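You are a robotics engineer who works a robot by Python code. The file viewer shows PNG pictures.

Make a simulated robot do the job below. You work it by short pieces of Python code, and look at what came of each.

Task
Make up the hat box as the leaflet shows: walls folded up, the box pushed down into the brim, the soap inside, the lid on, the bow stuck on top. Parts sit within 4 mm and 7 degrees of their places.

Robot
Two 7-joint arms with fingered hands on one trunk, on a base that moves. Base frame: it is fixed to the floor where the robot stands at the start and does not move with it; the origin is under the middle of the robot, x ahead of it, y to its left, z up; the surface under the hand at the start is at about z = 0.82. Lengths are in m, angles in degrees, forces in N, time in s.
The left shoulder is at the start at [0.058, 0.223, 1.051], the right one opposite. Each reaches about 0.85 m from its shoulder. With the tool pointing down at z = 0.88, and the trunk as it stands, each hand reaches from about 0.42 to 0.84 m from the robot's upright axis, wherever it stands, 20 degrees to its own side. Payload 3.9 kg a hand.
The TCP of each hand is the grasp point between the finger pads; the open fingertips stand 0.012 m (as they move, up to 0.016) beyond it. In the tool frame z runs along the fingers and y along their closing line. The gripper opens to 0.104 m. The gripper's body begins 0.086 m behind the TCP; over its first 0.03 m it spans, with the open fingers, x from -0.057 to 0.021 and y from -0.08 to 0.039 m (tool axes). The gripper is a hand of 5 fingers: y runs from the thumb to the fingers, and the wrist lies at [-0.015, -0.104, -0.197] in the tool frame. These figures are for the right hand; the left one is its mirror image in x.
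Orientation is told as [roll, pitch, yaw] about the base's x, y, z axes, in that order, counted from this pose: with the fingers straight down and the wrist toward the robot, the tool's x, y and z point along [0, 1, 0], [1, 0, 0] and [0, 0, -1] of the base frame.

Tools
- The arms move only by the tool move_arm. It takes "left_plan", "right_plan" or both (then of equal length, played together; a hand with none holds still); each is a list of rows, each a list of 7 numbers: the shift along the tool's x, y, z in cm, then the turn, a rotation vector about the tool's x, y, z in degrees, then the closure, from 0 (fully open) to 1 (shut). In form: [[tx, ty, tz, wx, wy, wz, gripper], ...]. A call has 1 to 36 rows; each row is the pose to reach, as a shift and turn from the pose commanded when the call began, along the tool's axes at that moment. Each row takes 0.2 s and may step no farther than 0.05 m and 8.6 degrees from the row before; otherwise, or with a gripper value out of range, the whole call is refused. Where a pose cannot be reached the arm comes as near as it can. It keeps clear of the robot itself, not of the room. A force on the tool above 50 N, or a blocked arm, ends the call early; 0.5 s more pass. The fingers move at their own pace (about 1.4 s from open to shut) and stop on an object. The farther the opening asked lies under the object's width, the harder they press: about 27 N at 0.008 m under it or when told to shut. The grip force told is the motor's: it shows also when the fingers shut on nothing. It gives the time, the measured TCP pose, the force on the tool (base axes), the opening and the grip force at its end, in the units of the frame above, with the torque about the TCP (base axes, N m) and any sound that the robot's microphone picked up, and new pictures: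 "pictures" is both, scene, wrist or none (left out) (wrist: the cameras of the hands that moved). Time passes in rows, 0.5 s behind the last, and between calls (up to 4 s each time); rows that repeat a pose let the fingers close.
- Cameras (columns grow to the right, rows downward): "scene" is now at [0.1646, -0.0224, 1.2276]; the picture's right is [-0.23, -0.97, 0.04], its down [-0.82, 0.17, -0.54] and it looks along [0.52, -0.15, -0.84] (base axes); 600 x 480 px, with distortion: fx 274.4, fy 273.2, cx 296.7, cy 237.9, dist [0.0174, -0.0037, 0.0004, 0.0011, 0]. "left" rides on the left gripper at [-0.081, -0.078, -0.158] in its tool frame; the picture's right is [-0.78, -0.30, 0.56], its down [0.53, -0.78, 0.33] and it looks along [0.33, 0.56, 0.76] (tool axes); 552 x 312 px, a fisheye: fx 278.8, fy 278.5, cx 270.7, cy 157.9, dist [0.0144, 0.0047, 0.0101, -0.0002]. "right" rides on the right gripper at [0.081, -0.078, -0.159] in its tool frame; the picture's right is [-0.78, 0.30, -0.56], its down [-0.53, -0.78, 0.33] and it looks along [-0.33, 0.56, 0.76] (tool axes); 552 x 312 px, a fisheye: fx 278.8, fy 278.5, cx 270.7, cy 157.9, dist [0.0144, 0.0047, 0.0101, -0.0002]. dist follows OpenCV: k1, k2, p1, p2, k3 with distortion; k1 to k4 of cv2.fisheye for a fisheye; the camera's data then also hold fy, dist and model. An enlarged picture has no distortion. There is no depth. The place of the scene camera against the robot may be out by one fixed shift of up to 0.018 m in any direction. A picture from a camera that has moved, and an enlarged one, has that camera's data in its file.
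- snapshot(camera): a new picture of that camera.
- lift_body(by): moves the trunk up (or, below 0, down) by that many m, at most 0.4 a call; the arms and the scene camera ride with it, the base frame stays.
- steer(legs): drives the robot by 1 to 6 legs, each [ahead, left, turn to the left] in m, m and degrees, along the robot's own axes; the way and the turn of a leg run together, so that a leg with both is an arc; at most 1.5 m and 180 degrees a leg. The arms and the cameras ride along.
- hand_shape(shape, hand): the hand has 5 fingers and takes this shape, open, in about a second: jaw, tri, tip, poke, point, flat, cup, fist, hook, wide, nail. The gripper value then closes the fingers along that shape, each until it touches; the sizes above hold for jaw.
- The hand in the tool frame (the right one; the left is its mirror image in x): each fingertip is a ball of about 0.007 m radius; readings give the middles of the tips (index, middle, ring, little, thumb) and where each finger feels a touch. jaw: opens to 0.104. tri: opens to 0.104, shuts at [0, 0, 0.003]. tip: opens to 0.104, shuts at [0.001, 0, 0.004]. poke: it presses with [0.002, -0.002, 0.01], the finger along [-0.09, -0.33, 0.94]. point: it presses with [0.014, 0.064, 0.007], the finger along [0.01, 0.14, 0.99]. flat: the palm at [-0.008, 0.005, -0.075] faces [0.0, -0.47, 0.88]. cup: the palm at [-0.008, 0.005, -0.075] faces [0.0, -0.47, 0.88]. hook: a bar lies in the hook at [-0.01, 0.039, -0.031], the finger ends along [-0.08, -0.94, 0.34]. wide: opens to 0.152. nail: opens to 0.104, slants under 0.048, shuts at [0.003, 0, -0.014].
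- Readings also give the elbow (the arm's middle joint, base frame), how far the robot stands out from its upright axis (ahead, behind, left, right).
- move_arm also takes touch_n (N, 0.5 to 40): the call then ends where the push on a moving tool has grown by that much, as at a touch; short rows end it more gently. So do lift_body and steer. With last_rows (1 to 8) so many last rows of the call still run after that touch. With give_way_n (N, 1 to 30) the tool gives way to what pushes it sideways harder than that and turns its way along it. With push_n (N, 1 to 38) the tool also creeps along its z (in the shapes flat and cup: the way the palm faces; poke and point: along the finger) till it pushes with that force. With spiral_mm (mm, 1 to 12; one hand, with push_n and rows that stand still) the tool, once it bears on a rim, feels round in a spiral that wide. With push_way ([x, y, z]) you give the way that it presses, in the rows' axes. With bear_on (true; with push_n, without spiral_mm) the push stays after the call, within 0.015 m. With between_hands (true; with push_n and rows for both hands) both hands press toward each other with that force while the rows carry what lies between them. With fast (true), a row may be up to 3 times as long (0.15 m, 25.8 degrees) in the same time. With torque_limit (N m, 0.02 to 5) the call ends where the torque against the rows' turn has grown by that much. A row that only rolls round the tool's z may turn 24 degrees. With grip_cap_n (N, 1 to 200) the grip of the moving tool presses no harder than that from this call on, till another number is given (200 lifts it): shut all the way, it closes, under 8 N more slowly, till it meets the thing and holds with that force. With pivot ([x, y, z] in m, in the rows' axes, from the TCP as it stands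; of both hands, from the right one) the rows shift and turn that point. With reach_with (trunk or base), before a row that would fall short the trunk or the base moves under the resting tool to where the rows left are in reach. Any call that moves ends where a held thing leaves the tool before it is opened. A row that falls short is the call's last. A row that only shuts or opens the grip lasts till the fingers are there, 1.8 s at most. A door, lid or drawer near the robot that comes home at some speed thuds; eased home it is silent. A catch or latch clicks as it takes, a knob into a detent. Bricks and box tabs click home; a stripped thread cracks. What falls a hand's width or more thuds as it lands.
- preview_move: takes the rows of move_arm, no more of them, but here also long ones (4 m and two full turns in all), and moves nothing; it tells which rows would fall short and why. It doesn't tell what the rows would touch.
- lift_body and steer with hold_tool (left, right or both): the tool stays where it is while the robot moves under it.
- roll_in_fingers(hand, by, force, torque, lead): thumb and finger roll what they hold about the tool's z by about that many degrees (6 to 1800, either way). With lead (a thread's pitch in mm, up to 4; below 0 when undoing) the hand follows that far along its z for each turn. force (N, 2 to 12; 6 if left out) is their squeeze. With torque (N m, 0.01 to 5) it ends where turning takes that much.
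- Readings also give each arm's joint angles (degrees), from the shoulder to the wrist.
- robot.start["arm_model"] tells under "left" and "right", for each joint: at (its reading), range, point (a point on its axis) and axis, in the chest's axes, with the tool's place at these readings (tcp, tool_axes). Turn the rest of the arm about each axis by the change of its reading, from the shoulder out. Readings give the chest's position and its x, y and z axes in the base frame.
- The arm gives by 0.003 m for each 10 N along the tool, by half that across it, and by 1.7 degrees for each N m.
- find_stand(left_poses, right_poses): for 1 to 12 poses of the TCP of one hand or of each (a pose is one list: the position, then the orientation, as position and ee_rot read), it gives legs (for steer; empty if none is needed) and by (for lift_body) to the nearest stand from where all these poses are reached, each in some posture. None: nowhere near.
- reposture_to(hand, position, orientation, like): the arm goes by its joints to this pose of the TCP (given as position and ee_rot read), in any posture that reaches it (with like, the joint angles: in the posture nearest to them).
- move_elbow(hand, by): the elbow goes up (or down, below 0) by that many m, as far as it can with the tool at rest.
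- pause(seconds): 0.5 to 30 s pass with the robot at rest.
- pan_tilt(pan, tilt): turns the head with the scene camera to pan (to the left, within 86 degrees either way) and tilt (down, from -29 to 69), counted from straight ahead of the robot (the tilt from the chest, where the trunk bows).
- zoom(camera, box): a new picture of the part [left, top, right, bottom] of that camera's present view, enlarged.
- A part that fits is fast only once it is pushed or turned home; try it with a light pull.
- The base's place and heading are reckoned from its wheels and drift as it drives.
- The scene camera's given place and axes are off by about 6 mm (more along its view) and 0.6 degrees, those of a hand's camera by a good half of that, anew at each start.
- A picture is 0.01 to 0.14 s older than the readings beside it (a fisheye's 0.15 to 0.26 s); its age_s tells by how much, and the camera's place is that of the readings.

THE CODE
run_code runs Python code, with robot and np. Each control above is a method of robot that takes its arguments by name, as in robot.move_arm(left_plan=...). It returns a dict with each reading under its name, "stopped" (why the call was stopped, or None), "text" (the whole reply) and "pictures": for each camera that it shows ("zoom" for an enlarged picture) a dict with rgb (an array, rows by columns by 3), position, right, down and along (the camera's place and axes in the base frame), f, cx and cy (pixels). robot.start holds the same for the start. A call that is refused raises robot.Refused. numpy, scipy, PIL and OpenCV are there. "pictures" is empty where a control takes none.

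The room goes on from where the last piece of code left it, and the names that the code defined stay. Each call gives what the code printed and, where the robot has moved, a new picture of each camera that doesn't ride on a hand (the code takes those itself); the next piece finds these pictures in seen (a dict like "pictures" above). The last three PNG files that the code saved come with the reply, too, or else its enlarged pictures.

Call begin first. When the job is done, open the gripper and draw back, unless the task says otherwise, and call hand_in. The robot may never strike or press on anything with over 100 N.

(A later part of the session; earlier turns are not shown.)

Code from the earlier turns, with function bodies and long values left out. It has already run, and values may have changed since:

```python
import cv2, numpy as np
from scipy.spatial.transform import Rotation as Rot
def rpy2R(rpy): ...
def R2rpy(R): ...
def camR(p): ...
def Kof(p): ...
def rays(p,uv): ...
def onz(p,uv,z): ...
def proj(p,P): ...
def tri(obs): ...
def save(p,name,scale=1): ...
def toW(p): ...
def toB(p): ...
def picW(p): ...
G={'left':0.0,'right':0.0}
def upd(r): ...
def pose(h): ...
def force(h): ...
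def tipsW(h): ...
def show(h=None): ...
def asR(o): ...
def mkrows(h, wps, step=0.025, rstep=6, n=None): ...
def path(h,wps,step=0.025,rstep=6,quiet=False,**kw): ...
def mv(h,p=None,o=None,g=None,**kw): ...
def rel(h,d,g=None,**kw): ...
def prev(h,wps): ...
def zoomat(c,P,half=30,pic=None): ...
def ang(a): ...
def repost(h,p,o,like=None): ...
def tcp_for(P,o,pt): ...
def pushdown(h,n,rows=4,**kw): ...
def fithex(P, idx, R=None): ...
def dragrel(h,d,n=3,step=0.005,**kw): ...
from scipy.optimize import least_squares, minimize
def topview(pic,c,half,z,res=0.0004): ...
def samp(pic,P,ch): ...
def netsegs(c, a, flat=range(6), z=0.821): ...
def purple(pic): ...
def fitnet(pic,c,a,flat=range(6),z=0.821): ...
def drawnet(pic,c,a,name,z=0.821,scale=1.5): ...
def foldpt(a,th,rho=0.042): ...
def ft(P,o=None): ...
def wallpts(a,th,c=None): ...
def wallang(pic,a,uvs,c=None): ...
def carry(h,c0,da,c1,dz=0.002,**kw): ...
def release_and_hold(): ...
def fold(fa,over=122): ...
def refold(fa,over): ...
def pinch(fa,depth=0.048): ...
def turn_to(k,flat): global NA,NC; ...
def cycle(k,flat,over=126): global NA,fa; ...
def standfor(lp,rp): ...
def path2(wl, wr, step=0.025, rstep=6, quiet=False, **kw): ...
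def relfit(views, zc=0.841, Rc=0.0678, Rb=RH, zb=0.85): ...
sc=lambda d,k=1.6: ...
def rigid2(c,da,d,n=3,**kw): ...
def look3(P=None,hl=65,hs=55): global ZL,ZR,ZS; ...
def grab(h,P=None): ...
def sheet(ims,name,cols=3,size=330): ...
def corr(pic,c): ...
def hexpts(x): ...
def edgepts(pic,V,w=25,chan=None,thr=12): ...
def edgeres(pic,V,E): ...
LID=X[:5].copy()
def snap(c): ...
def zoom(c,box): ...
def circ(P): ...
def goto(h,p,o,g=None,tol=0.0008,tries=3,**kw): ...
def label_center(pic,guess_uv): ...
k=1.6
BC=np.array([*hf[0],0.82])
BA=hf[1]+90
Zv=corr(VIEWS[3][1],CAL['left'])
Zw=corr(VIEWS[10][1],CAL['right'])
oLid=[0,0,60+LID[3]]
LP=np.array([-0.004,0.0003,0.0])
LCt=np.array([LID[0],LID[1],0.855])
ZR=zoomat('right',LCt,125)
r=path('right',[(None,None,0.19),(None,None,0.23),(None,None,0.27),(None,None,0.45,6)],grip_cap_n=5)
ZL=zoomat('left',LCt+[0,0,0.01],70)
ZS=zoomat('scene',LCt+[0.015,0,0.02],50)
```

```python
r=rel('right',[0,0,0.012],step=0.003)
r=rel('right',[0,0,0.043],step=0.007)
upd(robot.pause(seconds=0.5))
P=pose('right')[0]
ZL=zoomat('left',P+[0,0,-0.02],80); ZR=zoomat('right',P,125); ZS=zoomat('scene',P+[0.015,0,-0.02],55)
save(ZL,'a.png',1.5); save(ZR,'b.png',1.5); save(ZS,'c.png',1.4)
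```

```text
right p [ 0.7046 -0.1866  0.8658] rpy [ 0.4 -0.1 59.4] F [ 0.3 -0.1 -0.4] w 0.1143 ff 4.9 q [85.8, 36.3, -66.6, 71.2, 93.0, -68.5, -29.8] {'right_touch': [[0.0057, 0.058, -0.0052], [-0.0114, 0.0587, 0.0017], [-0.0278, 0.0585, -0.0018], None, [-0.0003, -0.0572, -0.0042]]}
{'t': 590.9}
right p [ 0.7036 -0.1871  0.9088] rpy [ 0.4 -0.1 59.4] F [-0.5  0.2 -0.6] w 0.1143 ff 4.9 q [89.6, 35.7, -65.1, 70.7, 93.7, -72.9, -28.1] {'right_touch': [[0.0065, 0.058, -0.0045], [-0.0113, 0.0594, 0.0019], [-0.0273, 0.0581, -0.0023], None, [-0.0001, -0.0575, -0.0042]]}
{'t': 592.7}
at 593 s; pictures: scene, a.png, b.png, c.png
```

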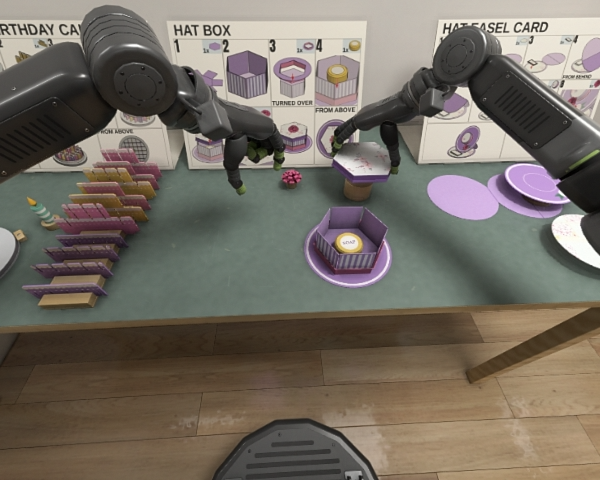

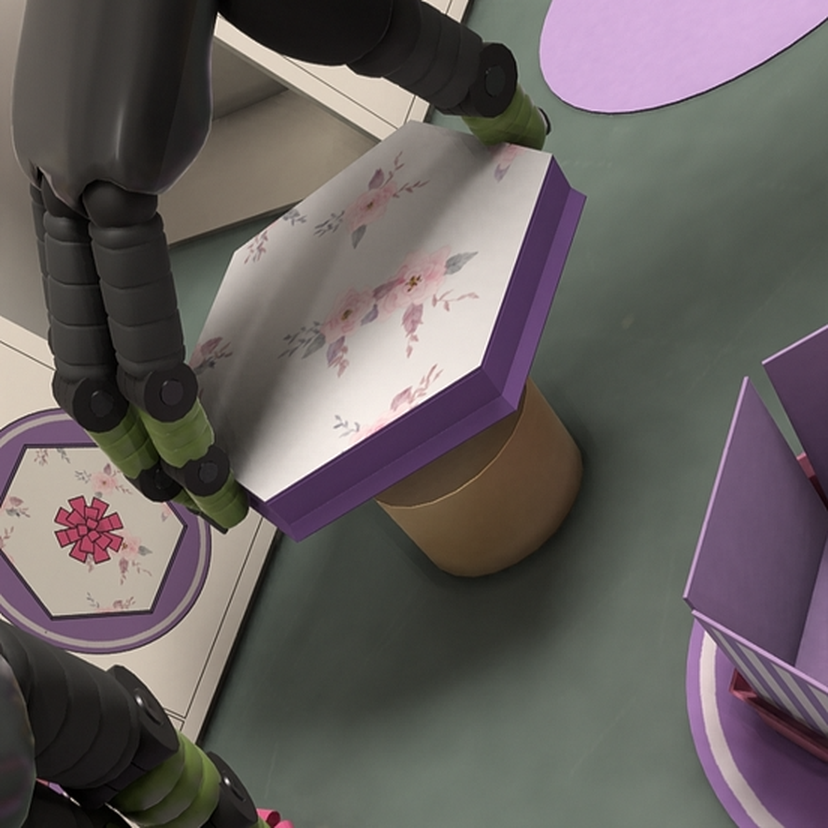

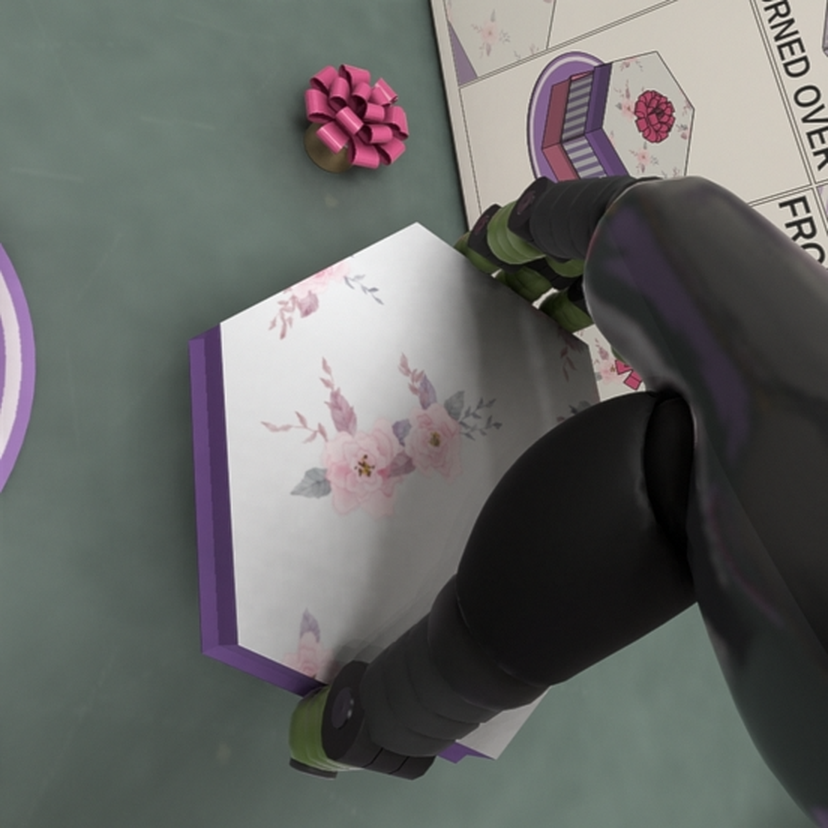

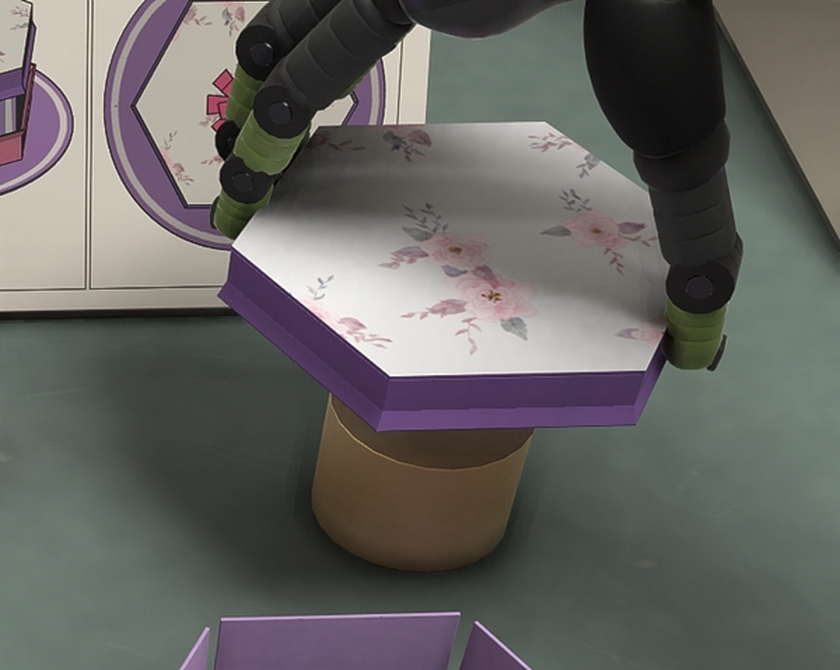

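```python
def fitlid(views,x0,R=0.0658):
    def res(x):
        Rm=Rot.from_rotvec(np.radians(x[3:6])).as_matrix(); o=[]
        for pic,v in views:
            for a_,uv in v.items(): o+=list(proj(pic,x[:3]+Rm@(R*ang(a_)))[0]-np.array(uv))
        return np.array(o)
    s=least_squares(res,np.r_[x0,0,0,0]); print('lid',s.x[:3],s.x[3:].round(1),'rms',round(float(np.sqrt(np.mean(s.fun**2))),2)); return s.x
vR=(ZR,sc({90:(417,222),150:(220,324),210:(237,644),270:(497,759)},1.5)); vL=(ZL,sc({90:(266,502),150:(481,366),210:(553,154),270:(410,121),330:(234,252)},1.5))
P,Rh=pose('right'); print(P)
xr=fitlid([vR],P); xl=fitlid([vL],P); xb=fitlid([vR,vL],P)
OFF=Rh.T@(xb[:3]-P); RL=Rh.T@Rot.from_rotvec(np.radians(xb[3:])).as_matrix()
TGT=BC+[0.0024,0,0]
def lidpose(c,yaw): 
    Rt=Rot.from_euler('z',yaw,degrees=True).as_matrix()@RL.T; return np.array(c)-Rt@OFF,Rt
p1,R1=lidpose(TGT+[0,0,0.097],BA); print(p1,R2rpy(R1))
mv('left',[0.50,0.05,0.95],[0,-5,-60],0.4,quiet=True)
mv('right',p1,R1,step=0.012,quiet=True)
p1,R1=lidpose(TGT+[0,0,0.082],BA)
goto('right',p1,R1,step=0.004,touch_n=2)
mv('left',[0.49,0.0,0.87],[0,-25,-55],0.4,quiet=True); upd(robot.pause(seconds=0.5)); show('left')
Q=BC+[0,0,0.06]
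ZL=zoomat('left',Q,75); ZR=zoomat('right',Q+[-0.02,0,0],125); ZS=zoomat('scene',Q+[0.015,0,-0.01],55)
save(ZL,'a.png',1.6); save(ZR,'b.png',1.6); save(ZS,'c.png',1.6)
```

```text
[ 0.7039 -0.1873  0.9092]
lid [ 0.7105 -0.1901  0.9139] [ 0.3 -0.7 -0.3] rms 0.13
lid [ 0.708  -0.1906  0.9154] [ 0.2 -0.6 -0.7] rms 0.3
lid [ 0.7092 -0.1906  0.9151] [ 0.  -0.4 -0.6] rms 1.74
[ 0.5406 -0.1365  0.9111] [ 0.6941  0.1087 58.6697]
right err [ 0.0018 -0.0017 -0.0006] None
left p [0.4908 0.0001 0.8703] rpy [  0.3 -24.9 -55.3] F [ 0.4 -0.2 -1. ] w 0.0622 ff 0.1 q [71.4, 51.7, -72.5, 135.1, 42.4, -43.8, 36.7] {}
{'t': 603.7}
at 604 s; pictures: scene, a.png, b.png, c.png
```

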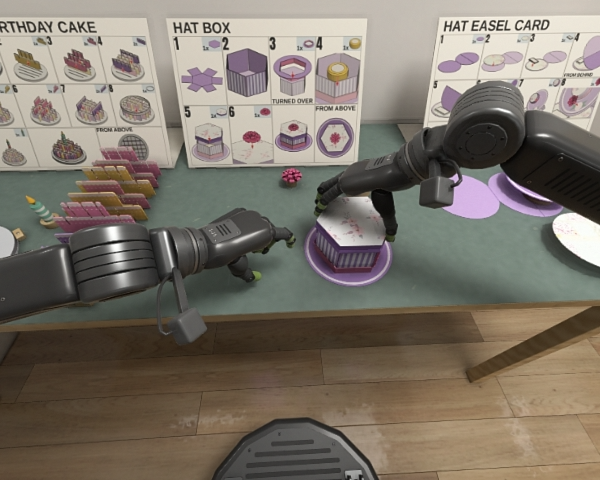

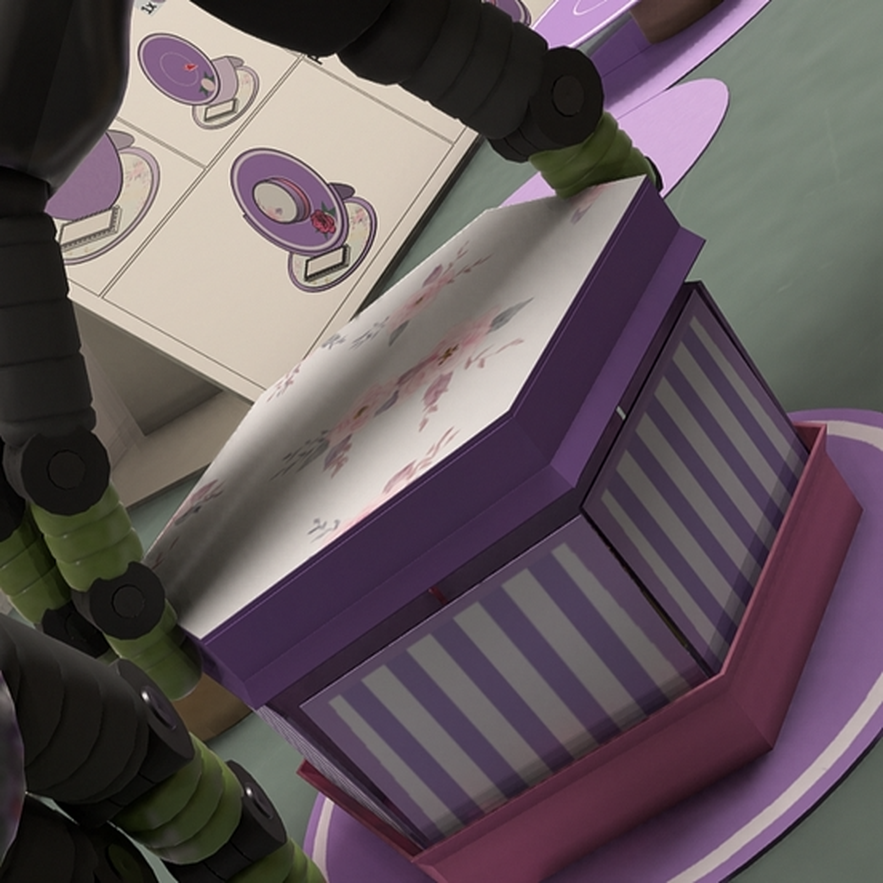

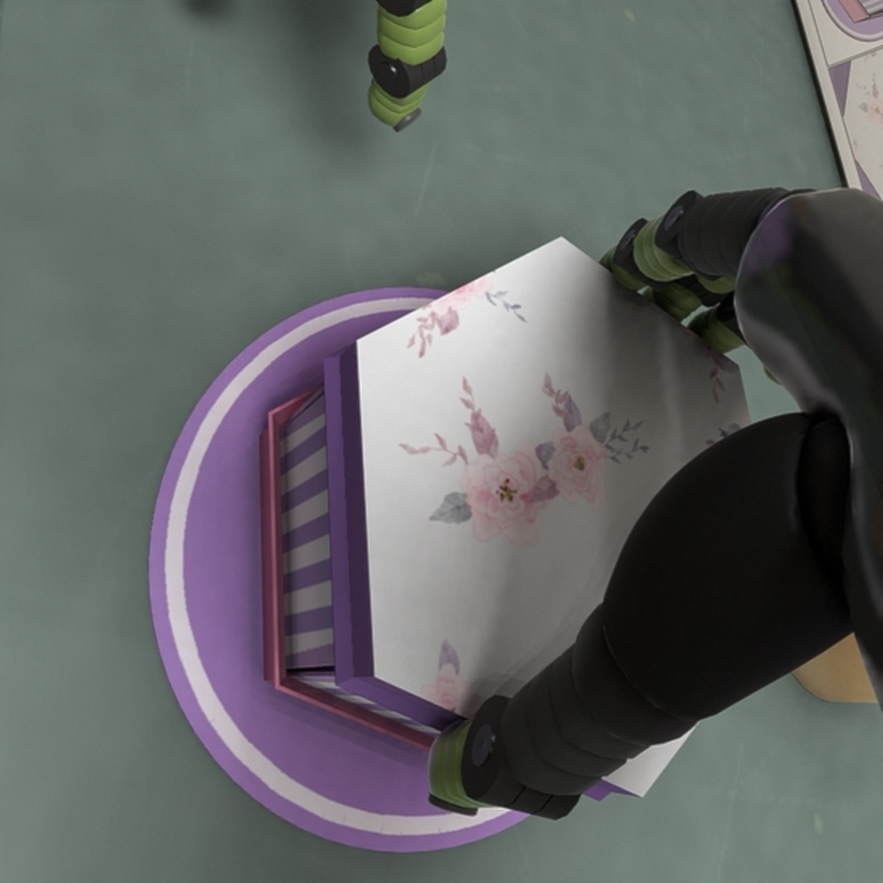

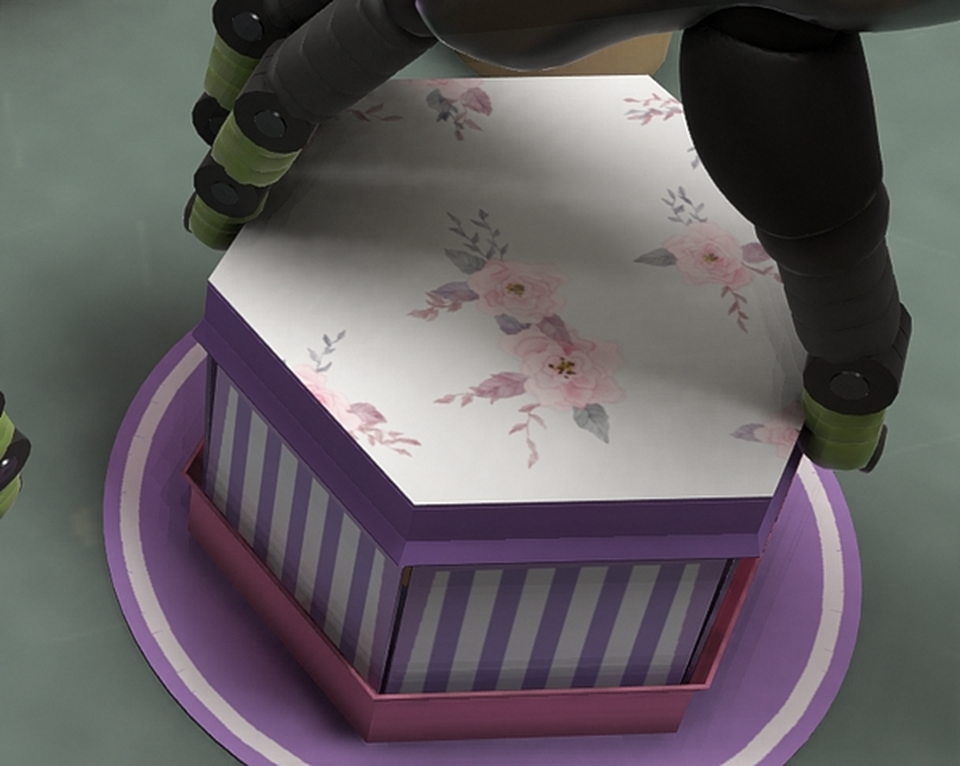

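```python
x=relfit([(ZL,sc({90:(201,641),150:(510,412),210:(645,175),270:(485,210)}),sc({90:(415,860),150:(724,675),210:(827,424),30:(298,770)})),
 (ZR,sc({90:(561,237),150:(357,340),210:(372,676),270:(642,796)}),sc({150:(267,413),210:(275,686)})),
 (ZS,sc({90:(208,281),150:(414,503),210:(772,497),330:(648,75)}),sc({150:(376,697),210:(710,688),90:(183,470)}))],zc=0.840,Rc=0.068,Rb=0.0658,zb=0.9)
```

```text
off [0.0006 0.0006 0.9003] rot [0.1 0.2 0.2] shifts [ 0.0014 -0.002   0.0014  0.0002 -0.0006  0.0005  0.015  -0.0062  0.0043] rms 0.7972988423081193
at 604 s; pictures: none, as the robot has not moved
```

```python
p,R=pose('right'); PT=p+[0.0018,-0.0005,0]
goto('right',PT+[0,0,-0.002],R,step=0.002,tol=0.0007)
r=mv('right',PT+[0,0,-0.012],R,step=0.001,touch_n=2.5)
ZL=zoomat('left',Q,75); ZS=zoomat('scene',Q+[0.015,0,-0.01],55)
save(ZL,'a.png',1.6); save(ZS,'c.png',1.6)
```

```text
right err [-0.0002  0.0005  0.0002] None
right p [ 0.5423 -0.1377  0.8837] rpy [ 0.5  0.  58.7] F [-0.1  0.2  0.5] w 0.1131 ff 5.1 q [84.5, 51.0, -68.3, 115.2, 84.6, -66.2, 3.5] {'right_touch': [[0.0059, 0.0575, -0.0048], [-0.0107, 0.0579, 0.0025], [-0.0276, 0.0581, -0.002], None, [0.0003, -0.057, -0.0045]]}
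{'t': 607.1}
at 607 s; pictures: scene, a.png, c.png
```

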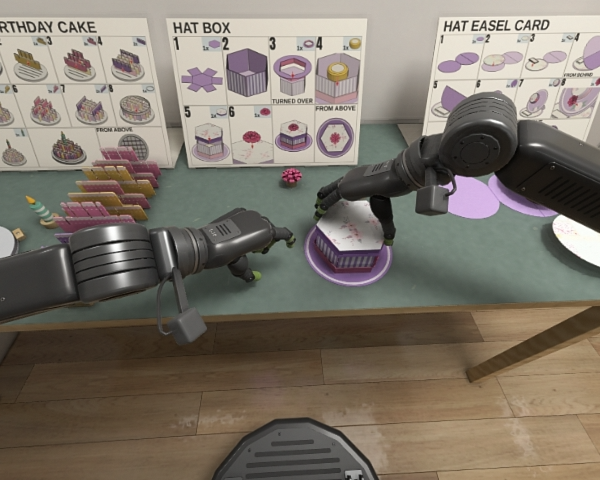

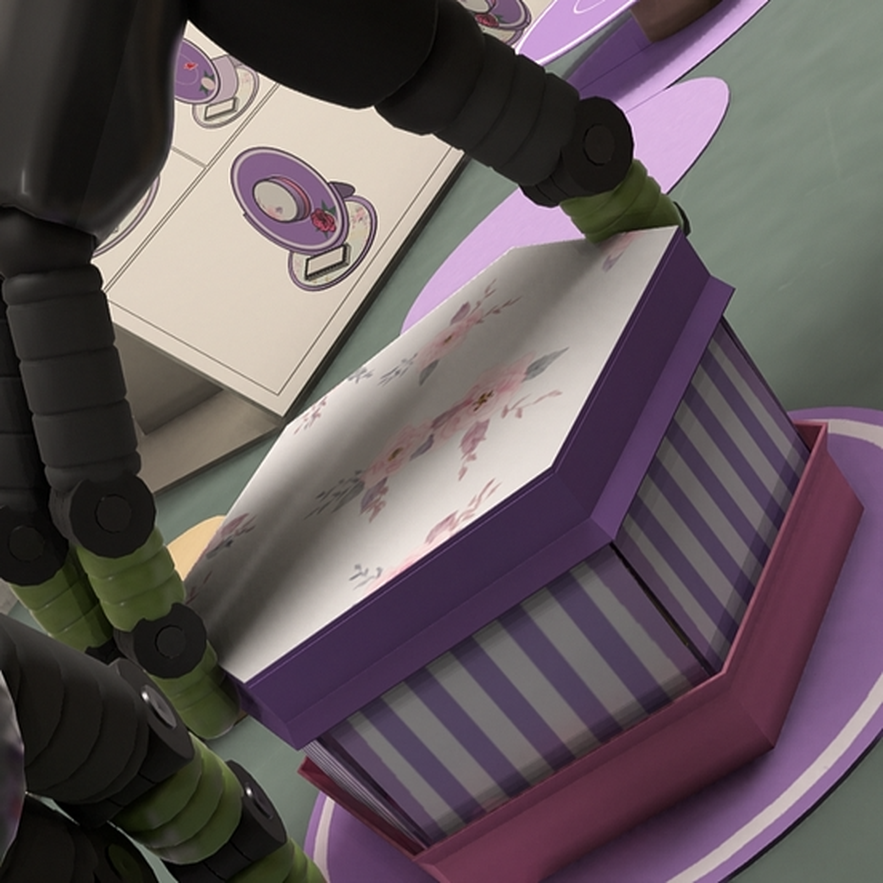

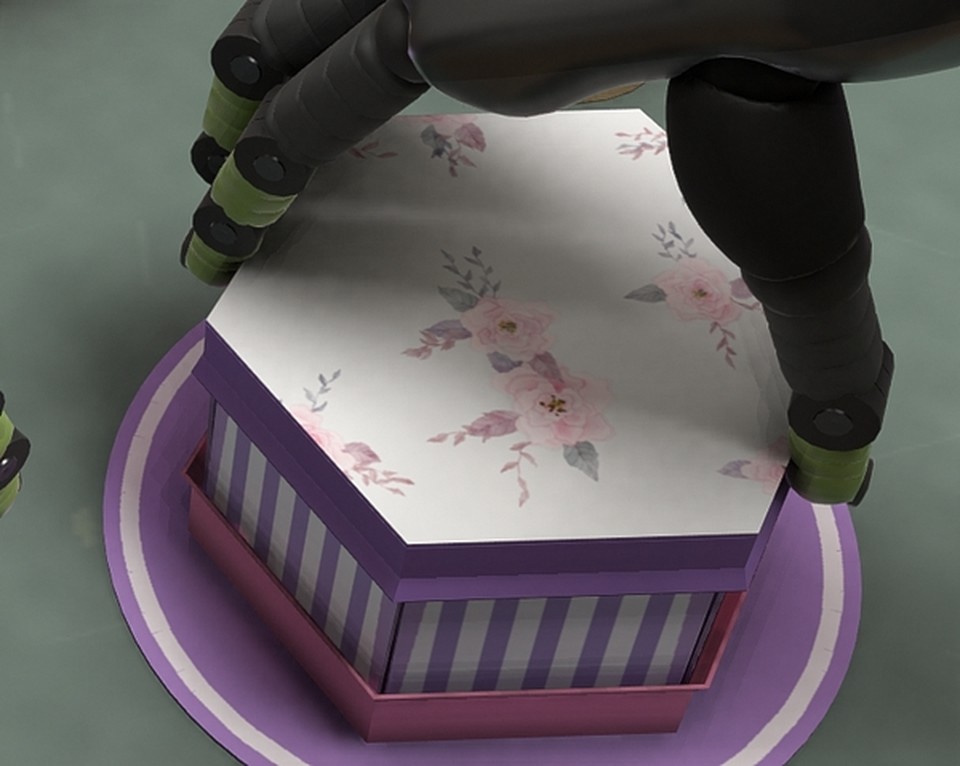

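```python
p,R=pose('right')
r=path('right',[(p+[-0.0015,0,-0.003],R,None),(p+[-0.002,0,-0.012],R,None)],step=0.001,touch_n=4)
ZL=zoomat('left',Q,75); ZR=zoomat('right',Q+[-0.02,0,0],125); ZS=zoomat('scene',Q+[0.015,0,-0.01],55)
save(ZL,'a.png',1.6); save(ZR,'b.png',1.6); save(ZS,'c.png',1.6)
```

```text
right p [ 0.5406 -0.1381  0.8754] rpy [ 0.4 -0.1 58.6] F [-0.5 -0.2  0.4] w 0.1125 ff 4.8 q [83.3, 51.4, -68.6, 115.7, 83.5, -65.2, 3.5] {'right_touch': [[0.0053, 0.0566, -0.0061], [-0.0108, 0.0576, 0.0017], [-0.0273, 0.0574, -0.0013], None, [-0.0002, -0.0567, -0.0046]]}
{'stopped': "stopped in row 14 (right hand): the force on the tool changed by as much as was asked; the commanded pose now lies on the row's line, as far along as the tool got", 't': 610.8, 'stopped in row 14 (right hand)': "the force on the tool changed by as much as was asked; the commanded pose now lies on the row's line, as far along as the tool got"}
at 611 s; pictures: scene, a.png, b.png, c.png
```

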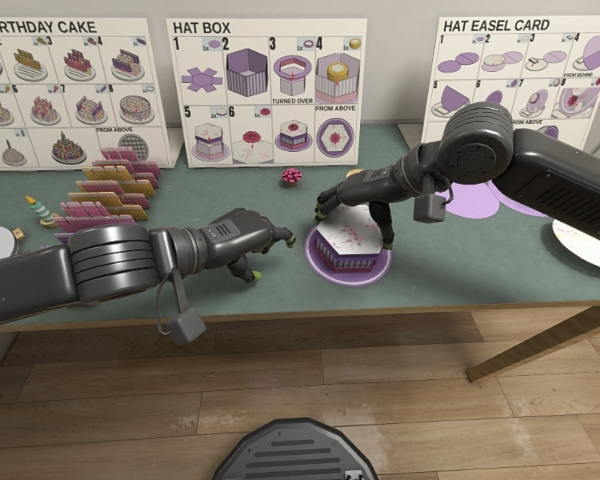

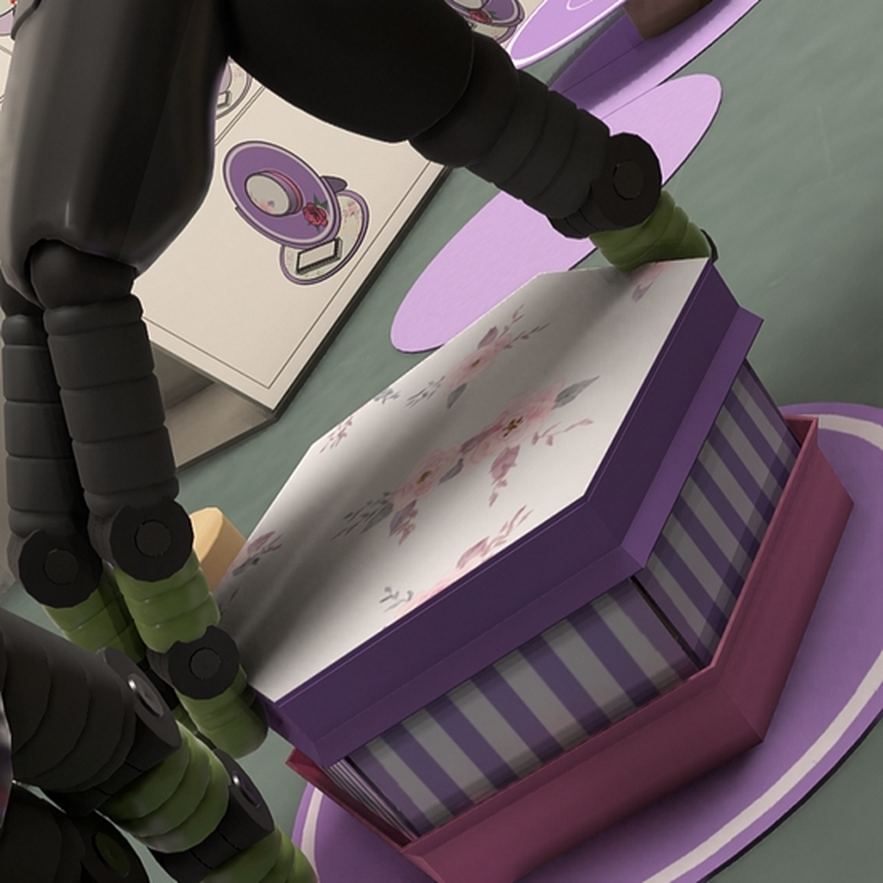

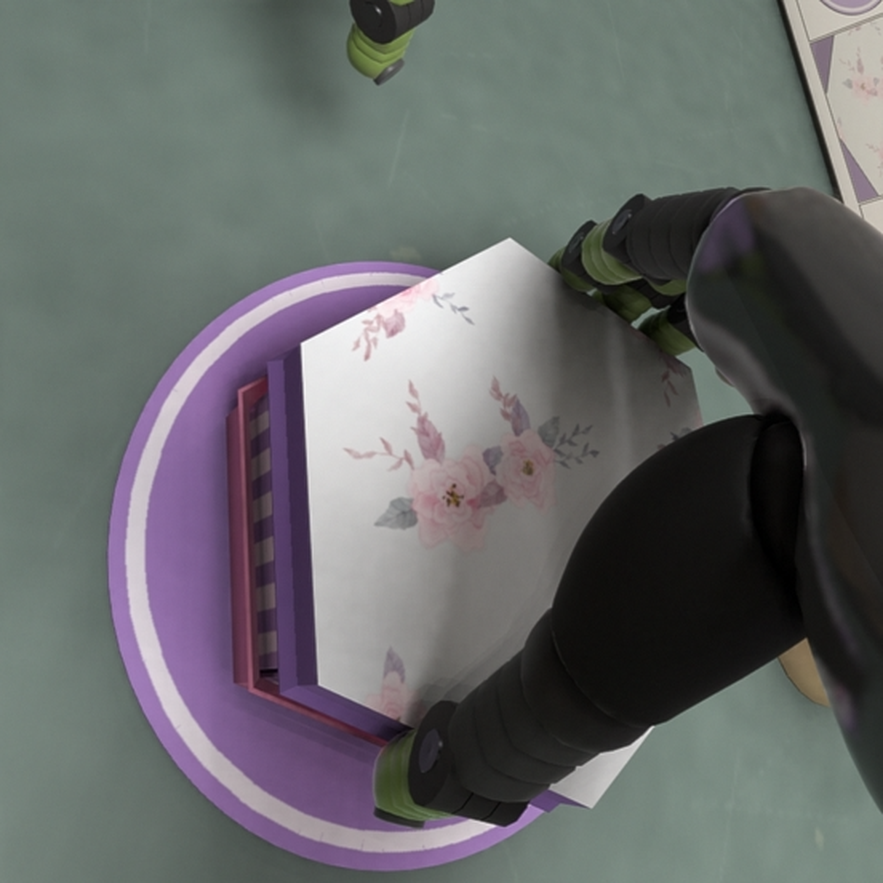

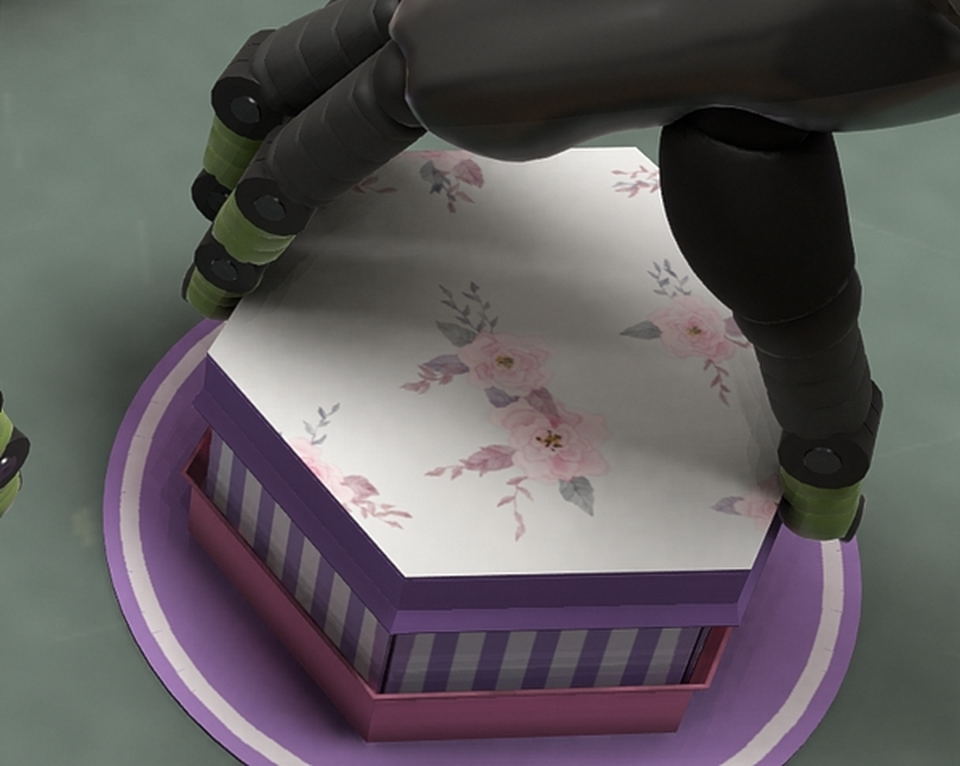

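```python
r=pushdown('right',5,rows=6)
path('right',[(None,None,0.3),(None,None,0.22),(None,None,0.14,4)],quiet=True)
rel('right',[0,0,0.04],step=0.007,quiet=True)
mv('right',[0.56,-0.29,0.97],[0,5,55],0.14,quiet=True)
mv('left',[0.50,0.03,0.96],[0,-5,-50],0.4,quiet=True); upd(robot.pause(seconds=0.5))
ZL=zoomat('left',Q,70); ZR=zoomat('right',Q,85); ZS=zoomat('scene',Q+[0.015,0,-0.01],55)
save(ZL,'a.png',1.6); save(ZR,'b.png',1.6); save(ZS,'c.png',1.6)
```

```text
right p [ 0.54   -0.138   0.8742] rpy [ 0.4 -0.2 58.7] F [ 0.3 -0.5  4.7] w 0.1125 ff 4.8 q [83.1, 51.4, -68.6, 115.8, 83.3, -65.0, 3.4] {'right_touch': [[0.0062, 0.0568, -0.0058], [-0.0108, 0.058, 0.0025], [-0.0267, 0.058, -0.0011], None, [-0.0003, -0.057, -0.0062]]}
{'t': 612.1}
at 620 s; pictures: scene, a.png, b.png, c.png
```

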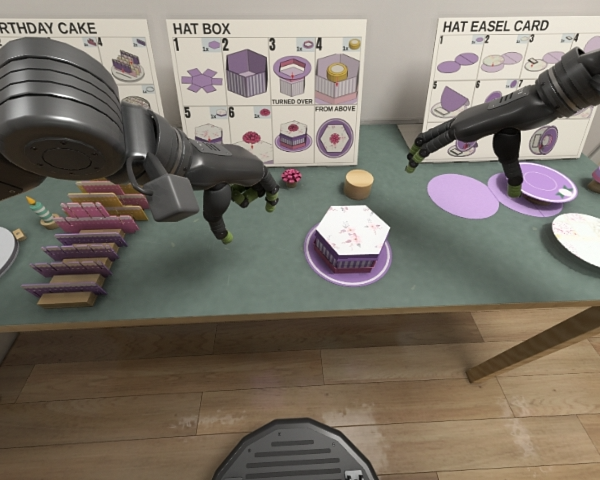

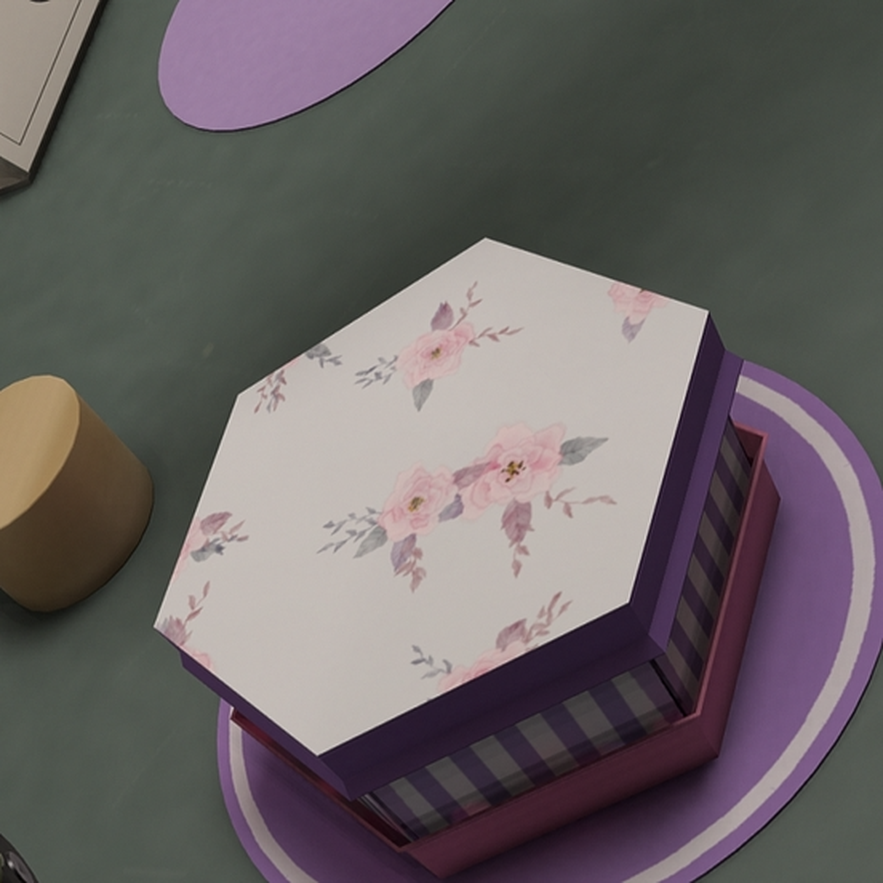

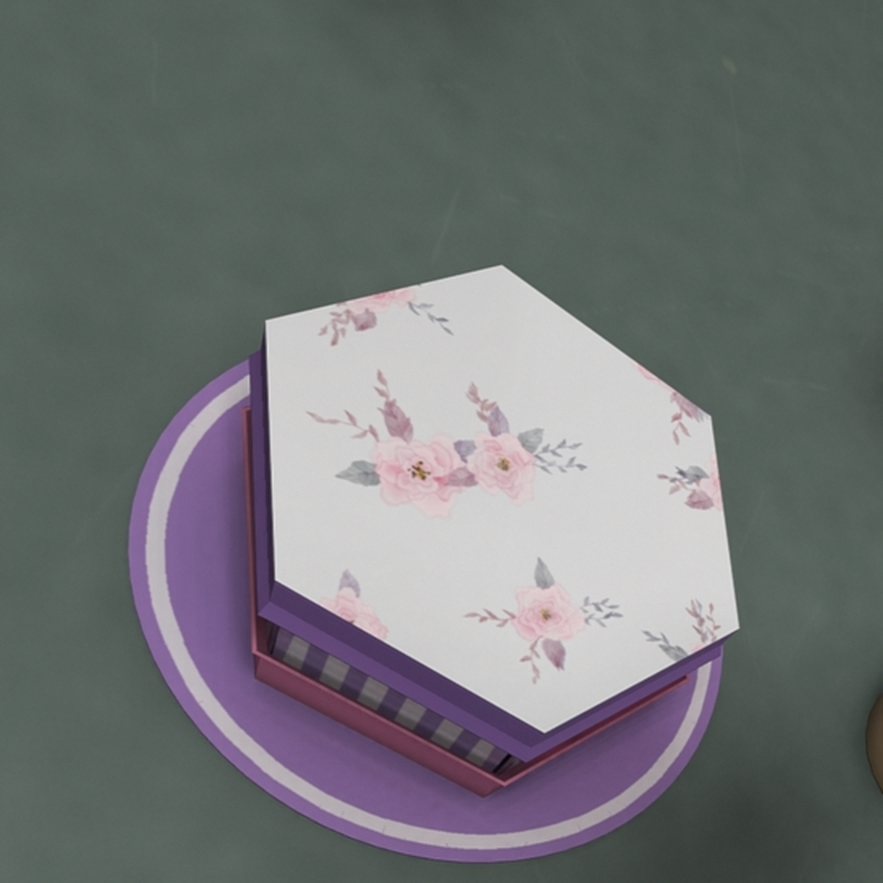

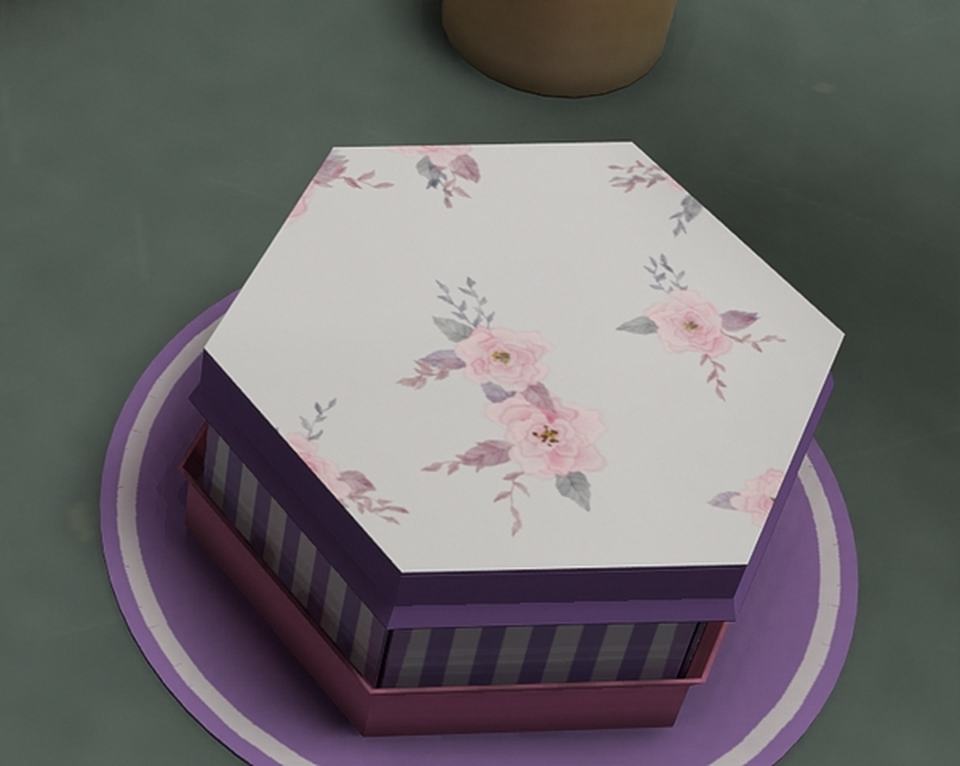

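```python
vl=sc({270:(486,237),330:(237,394),30:(153,627),90:(318,756),150:(629,602),210:(708,310)})
vr=sc({90:(502,265),150:(265,320),210:(274,581),270:(544,734),330:(739,628),30:(711,415)})
x=relfit([(ZL,vl,sc({90:(398,851),150:(698,716),210:(767,433),30:(229,719)})),
 (ZR,vr,sc({150:(245,408),210:(253,654),270:(501,787),330:(687,679)})),
 (ZS,sc({90:(204,349),150:(401,572),210:(747,565),330:(633,142),270:(845,334),30:(334,148)}),sc({150:(371,692),210:(704,683),90:(180,465)}))],zc=0.840,Rc=0.068,Rb=0.0658,zb=0.9)
XL=fitlid([(ZL,vl),(ZR,vr)],Q)
WC=np.array([0.7385,-0.038,0.85])
mv('left',[0.74,0.06,0.93],[0,12,-5],0.4,quiet=True); upd(robot.pause(seconds=0.5))
ZA=zoomat('left',WC,38); save(ZA,'a.png',1.6)
ZS=zoomat('scene',WC+[0.015,-0.005,-0.005],17); save(ZS,'b.png',1.4)
ZF=zoom('scene',[308,115,363,160]); save(ZF,'c.png',1.4)
```

```text
off [-0.0009 -0.0008  0.8796] rot [ 0.  -0.3 -0.1] shifts [-0.0004 -0.0009  0.0028  0.0019 -0.0017  0.0013  0.015  -0.0058  0.0044] rms 0.7527831700346115
lid [ 0.5437 -0.143   0.881 ] [-0.1 -0.5 -1.5] rms 1.53
at 623 s; pictures: scene, a.png, b.png, c.png
```

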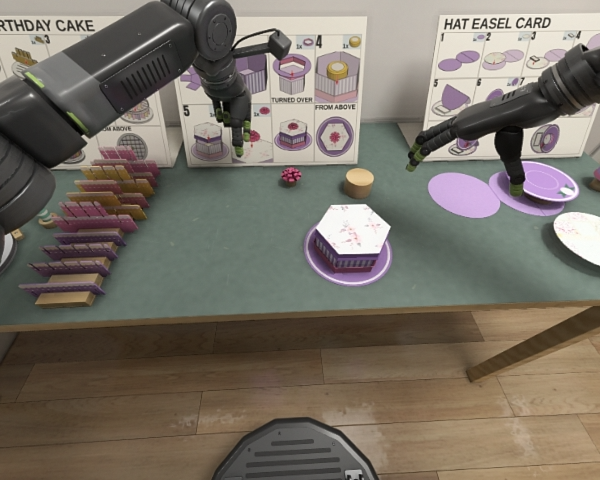

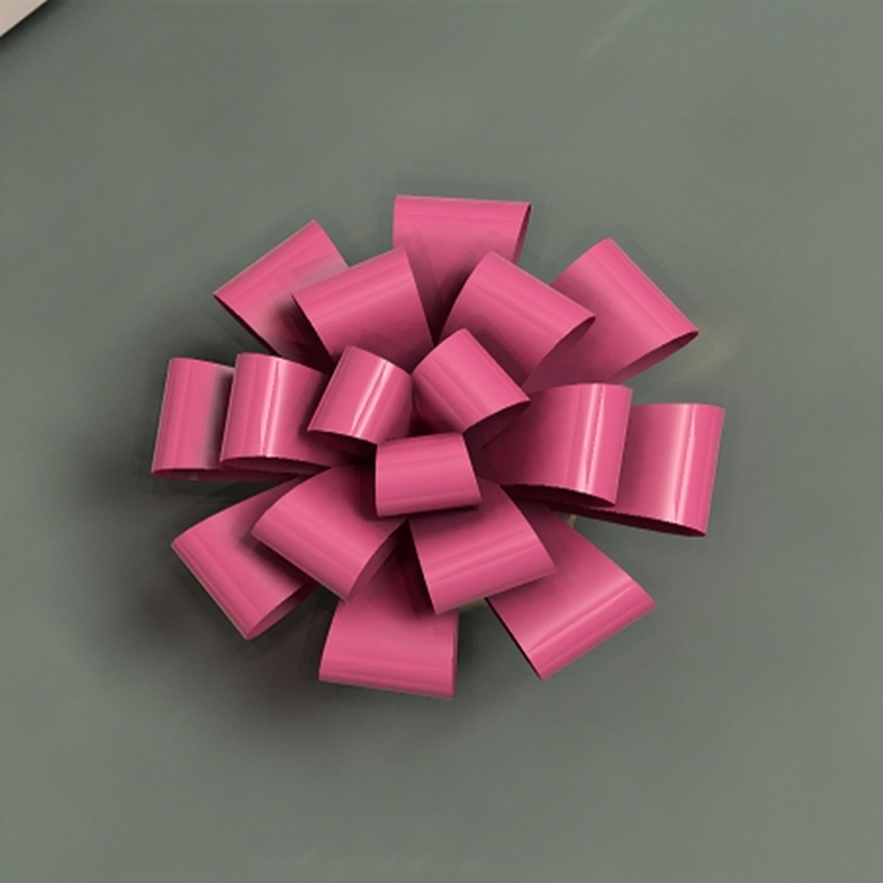

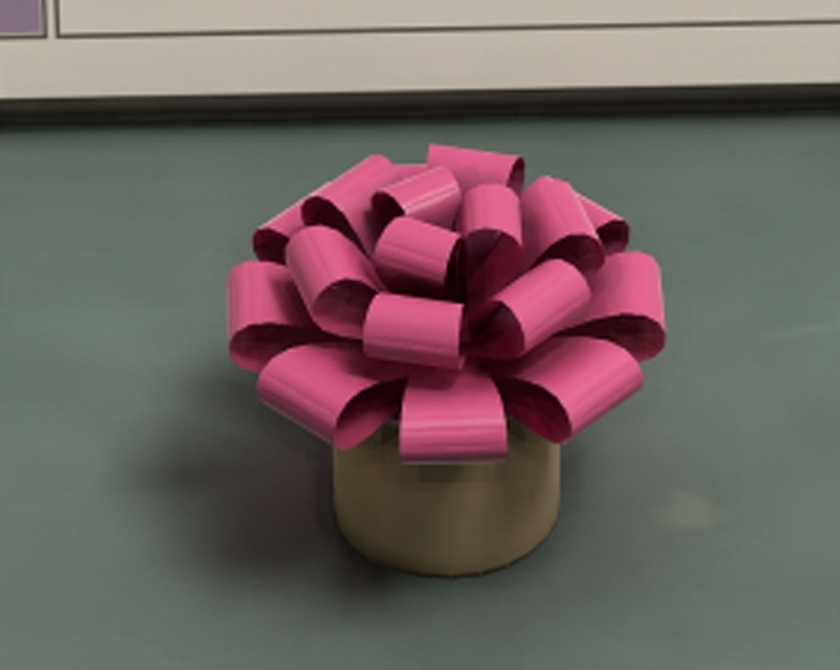

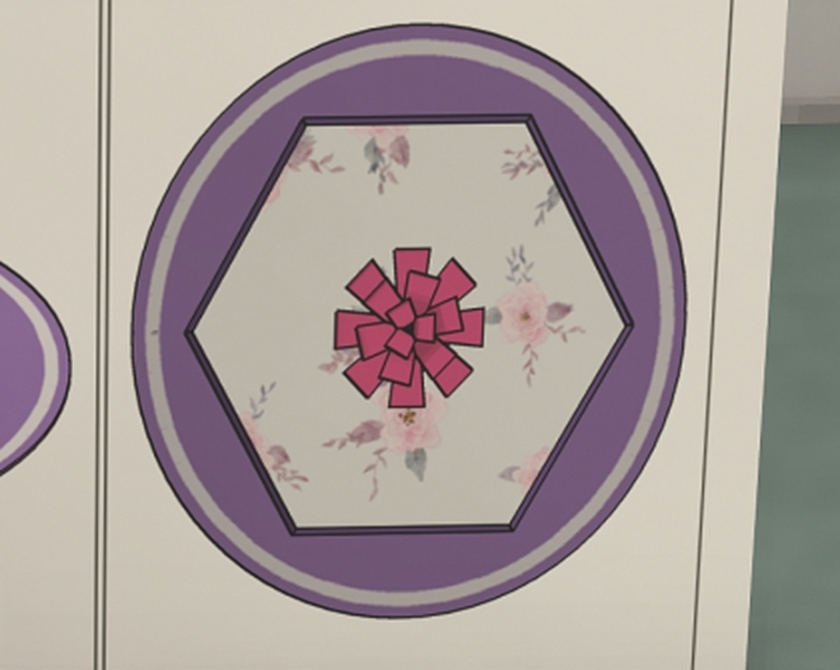

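```python
oc=np.array([[397,195],[531,203],[610,237],[698,332],[724,405],[705,536],[656,604],[544,681],[454,699],[319,680],[249,640],[171,544],[151,472],[171,358],[213,295],[314,220]])/1.6
P=onz(ZA,oc,0.849); m=(P[0::2]+P[1::2])/2; c=m.mean(0); print(c,np.linalg.norm(m-c,axis=1),np.degrees(np.arctan2(*(m-c)[:,[1,0]].T)))
WC=np.array([c[0],c[1],0.8495]); WA=np.mean((np.degrees(np.arctan2(*(m-c)[:,[1,0]].T))+22.5)%45-22.5); print(WA)
upd(robot.hand_shape(shape='tri',hand='left')); G['left']=0
oW=[0,0,-90+WA]; TPW=np.array([0.0003,0.0003,0.0035])
prev('left',[(tcp_for(WC+[0,0,0.06],oW,TPW),oW,0.35),(tcp_for(WC,oW,TPW),oW,0.35),(tcp_for(BC+[0,0,0.07],oW,TPW),oW,0.35)])
```

```text
[ 0.7389 -0.0395  0.849 ] [0.0222 0.0221 0.0221 0.0221 0.0222 0.0221 0.0222 0.0221] [ -45.9147  -90.8538 -135.7595  179.0905  134.1429   89.3159   43.859    -0.8009]
-0.8650821336086381
left hand would fall short: row 1, 2 (row 1: the arm is stretched; short by 0.008 m and 6.0 degrees; another posture of the arm reaches the last pose; with reach_with the robot looks for a place from which the rows are in reach)
left fingertips at the last pose, as now bent (base frame): [[0.459, -0.248, 0.892], [0.476, -0.24, 0.891], [0.477, -0.177, 0.95], [0.489, -0.173, 0.957], [0.441, -0.132, 0.893]]
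at 624 s; pictures: scene
```

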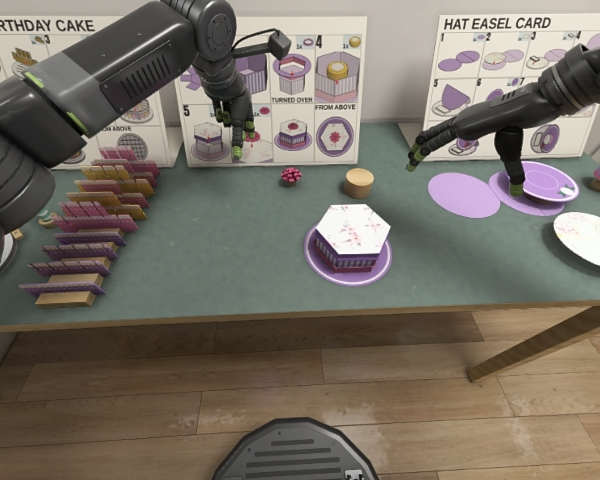

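```python
oW=[0,0,-45+WA]
prev('left',[(tcp_for(WC+[0,0,0.06],oW,TPW),oW,0.35),(tcp_for(WC,oW,TPW),oW,0.35),(tcp_for(BC+[0,0,0.07],oW,TPW),oW,0.35)])
mv('left',tcp_for(WC+[-0.01,0.01,0.07],oW,TPW),oW,0.38,quiet=True)
goto('left',tcp_for(WC+[0,0,0.025],oW,TPW),oW,0.38,step=0.012)
goto('left',tcp_for(WC,oW,TPW),oW,0.38,step=0.005,touch_n=2)
ZL=zoomat('left',WC,70); ZS=zoomat('scene',WC+[0.015,-0.005,0.005],32)
save(ZL,'a.png',1.4); save(ZS,'c.png',1.4)
```

```text
every row is in reach
left fingertips at the last pose, as now bent (base frame): [[0.499, -0.228, 0.892], [0.505, -0.21, 0.891], [0.462, -0.165, 0.95], [0.467, -0.154, 0.957], [0.404, -0.158, 0.893]]
left err [-0.001  -0.0006 -0.0009] None
left err [-0.0005 -0.      0.0006] None
at 632 s; pictures: scene, a.png, c.png
```

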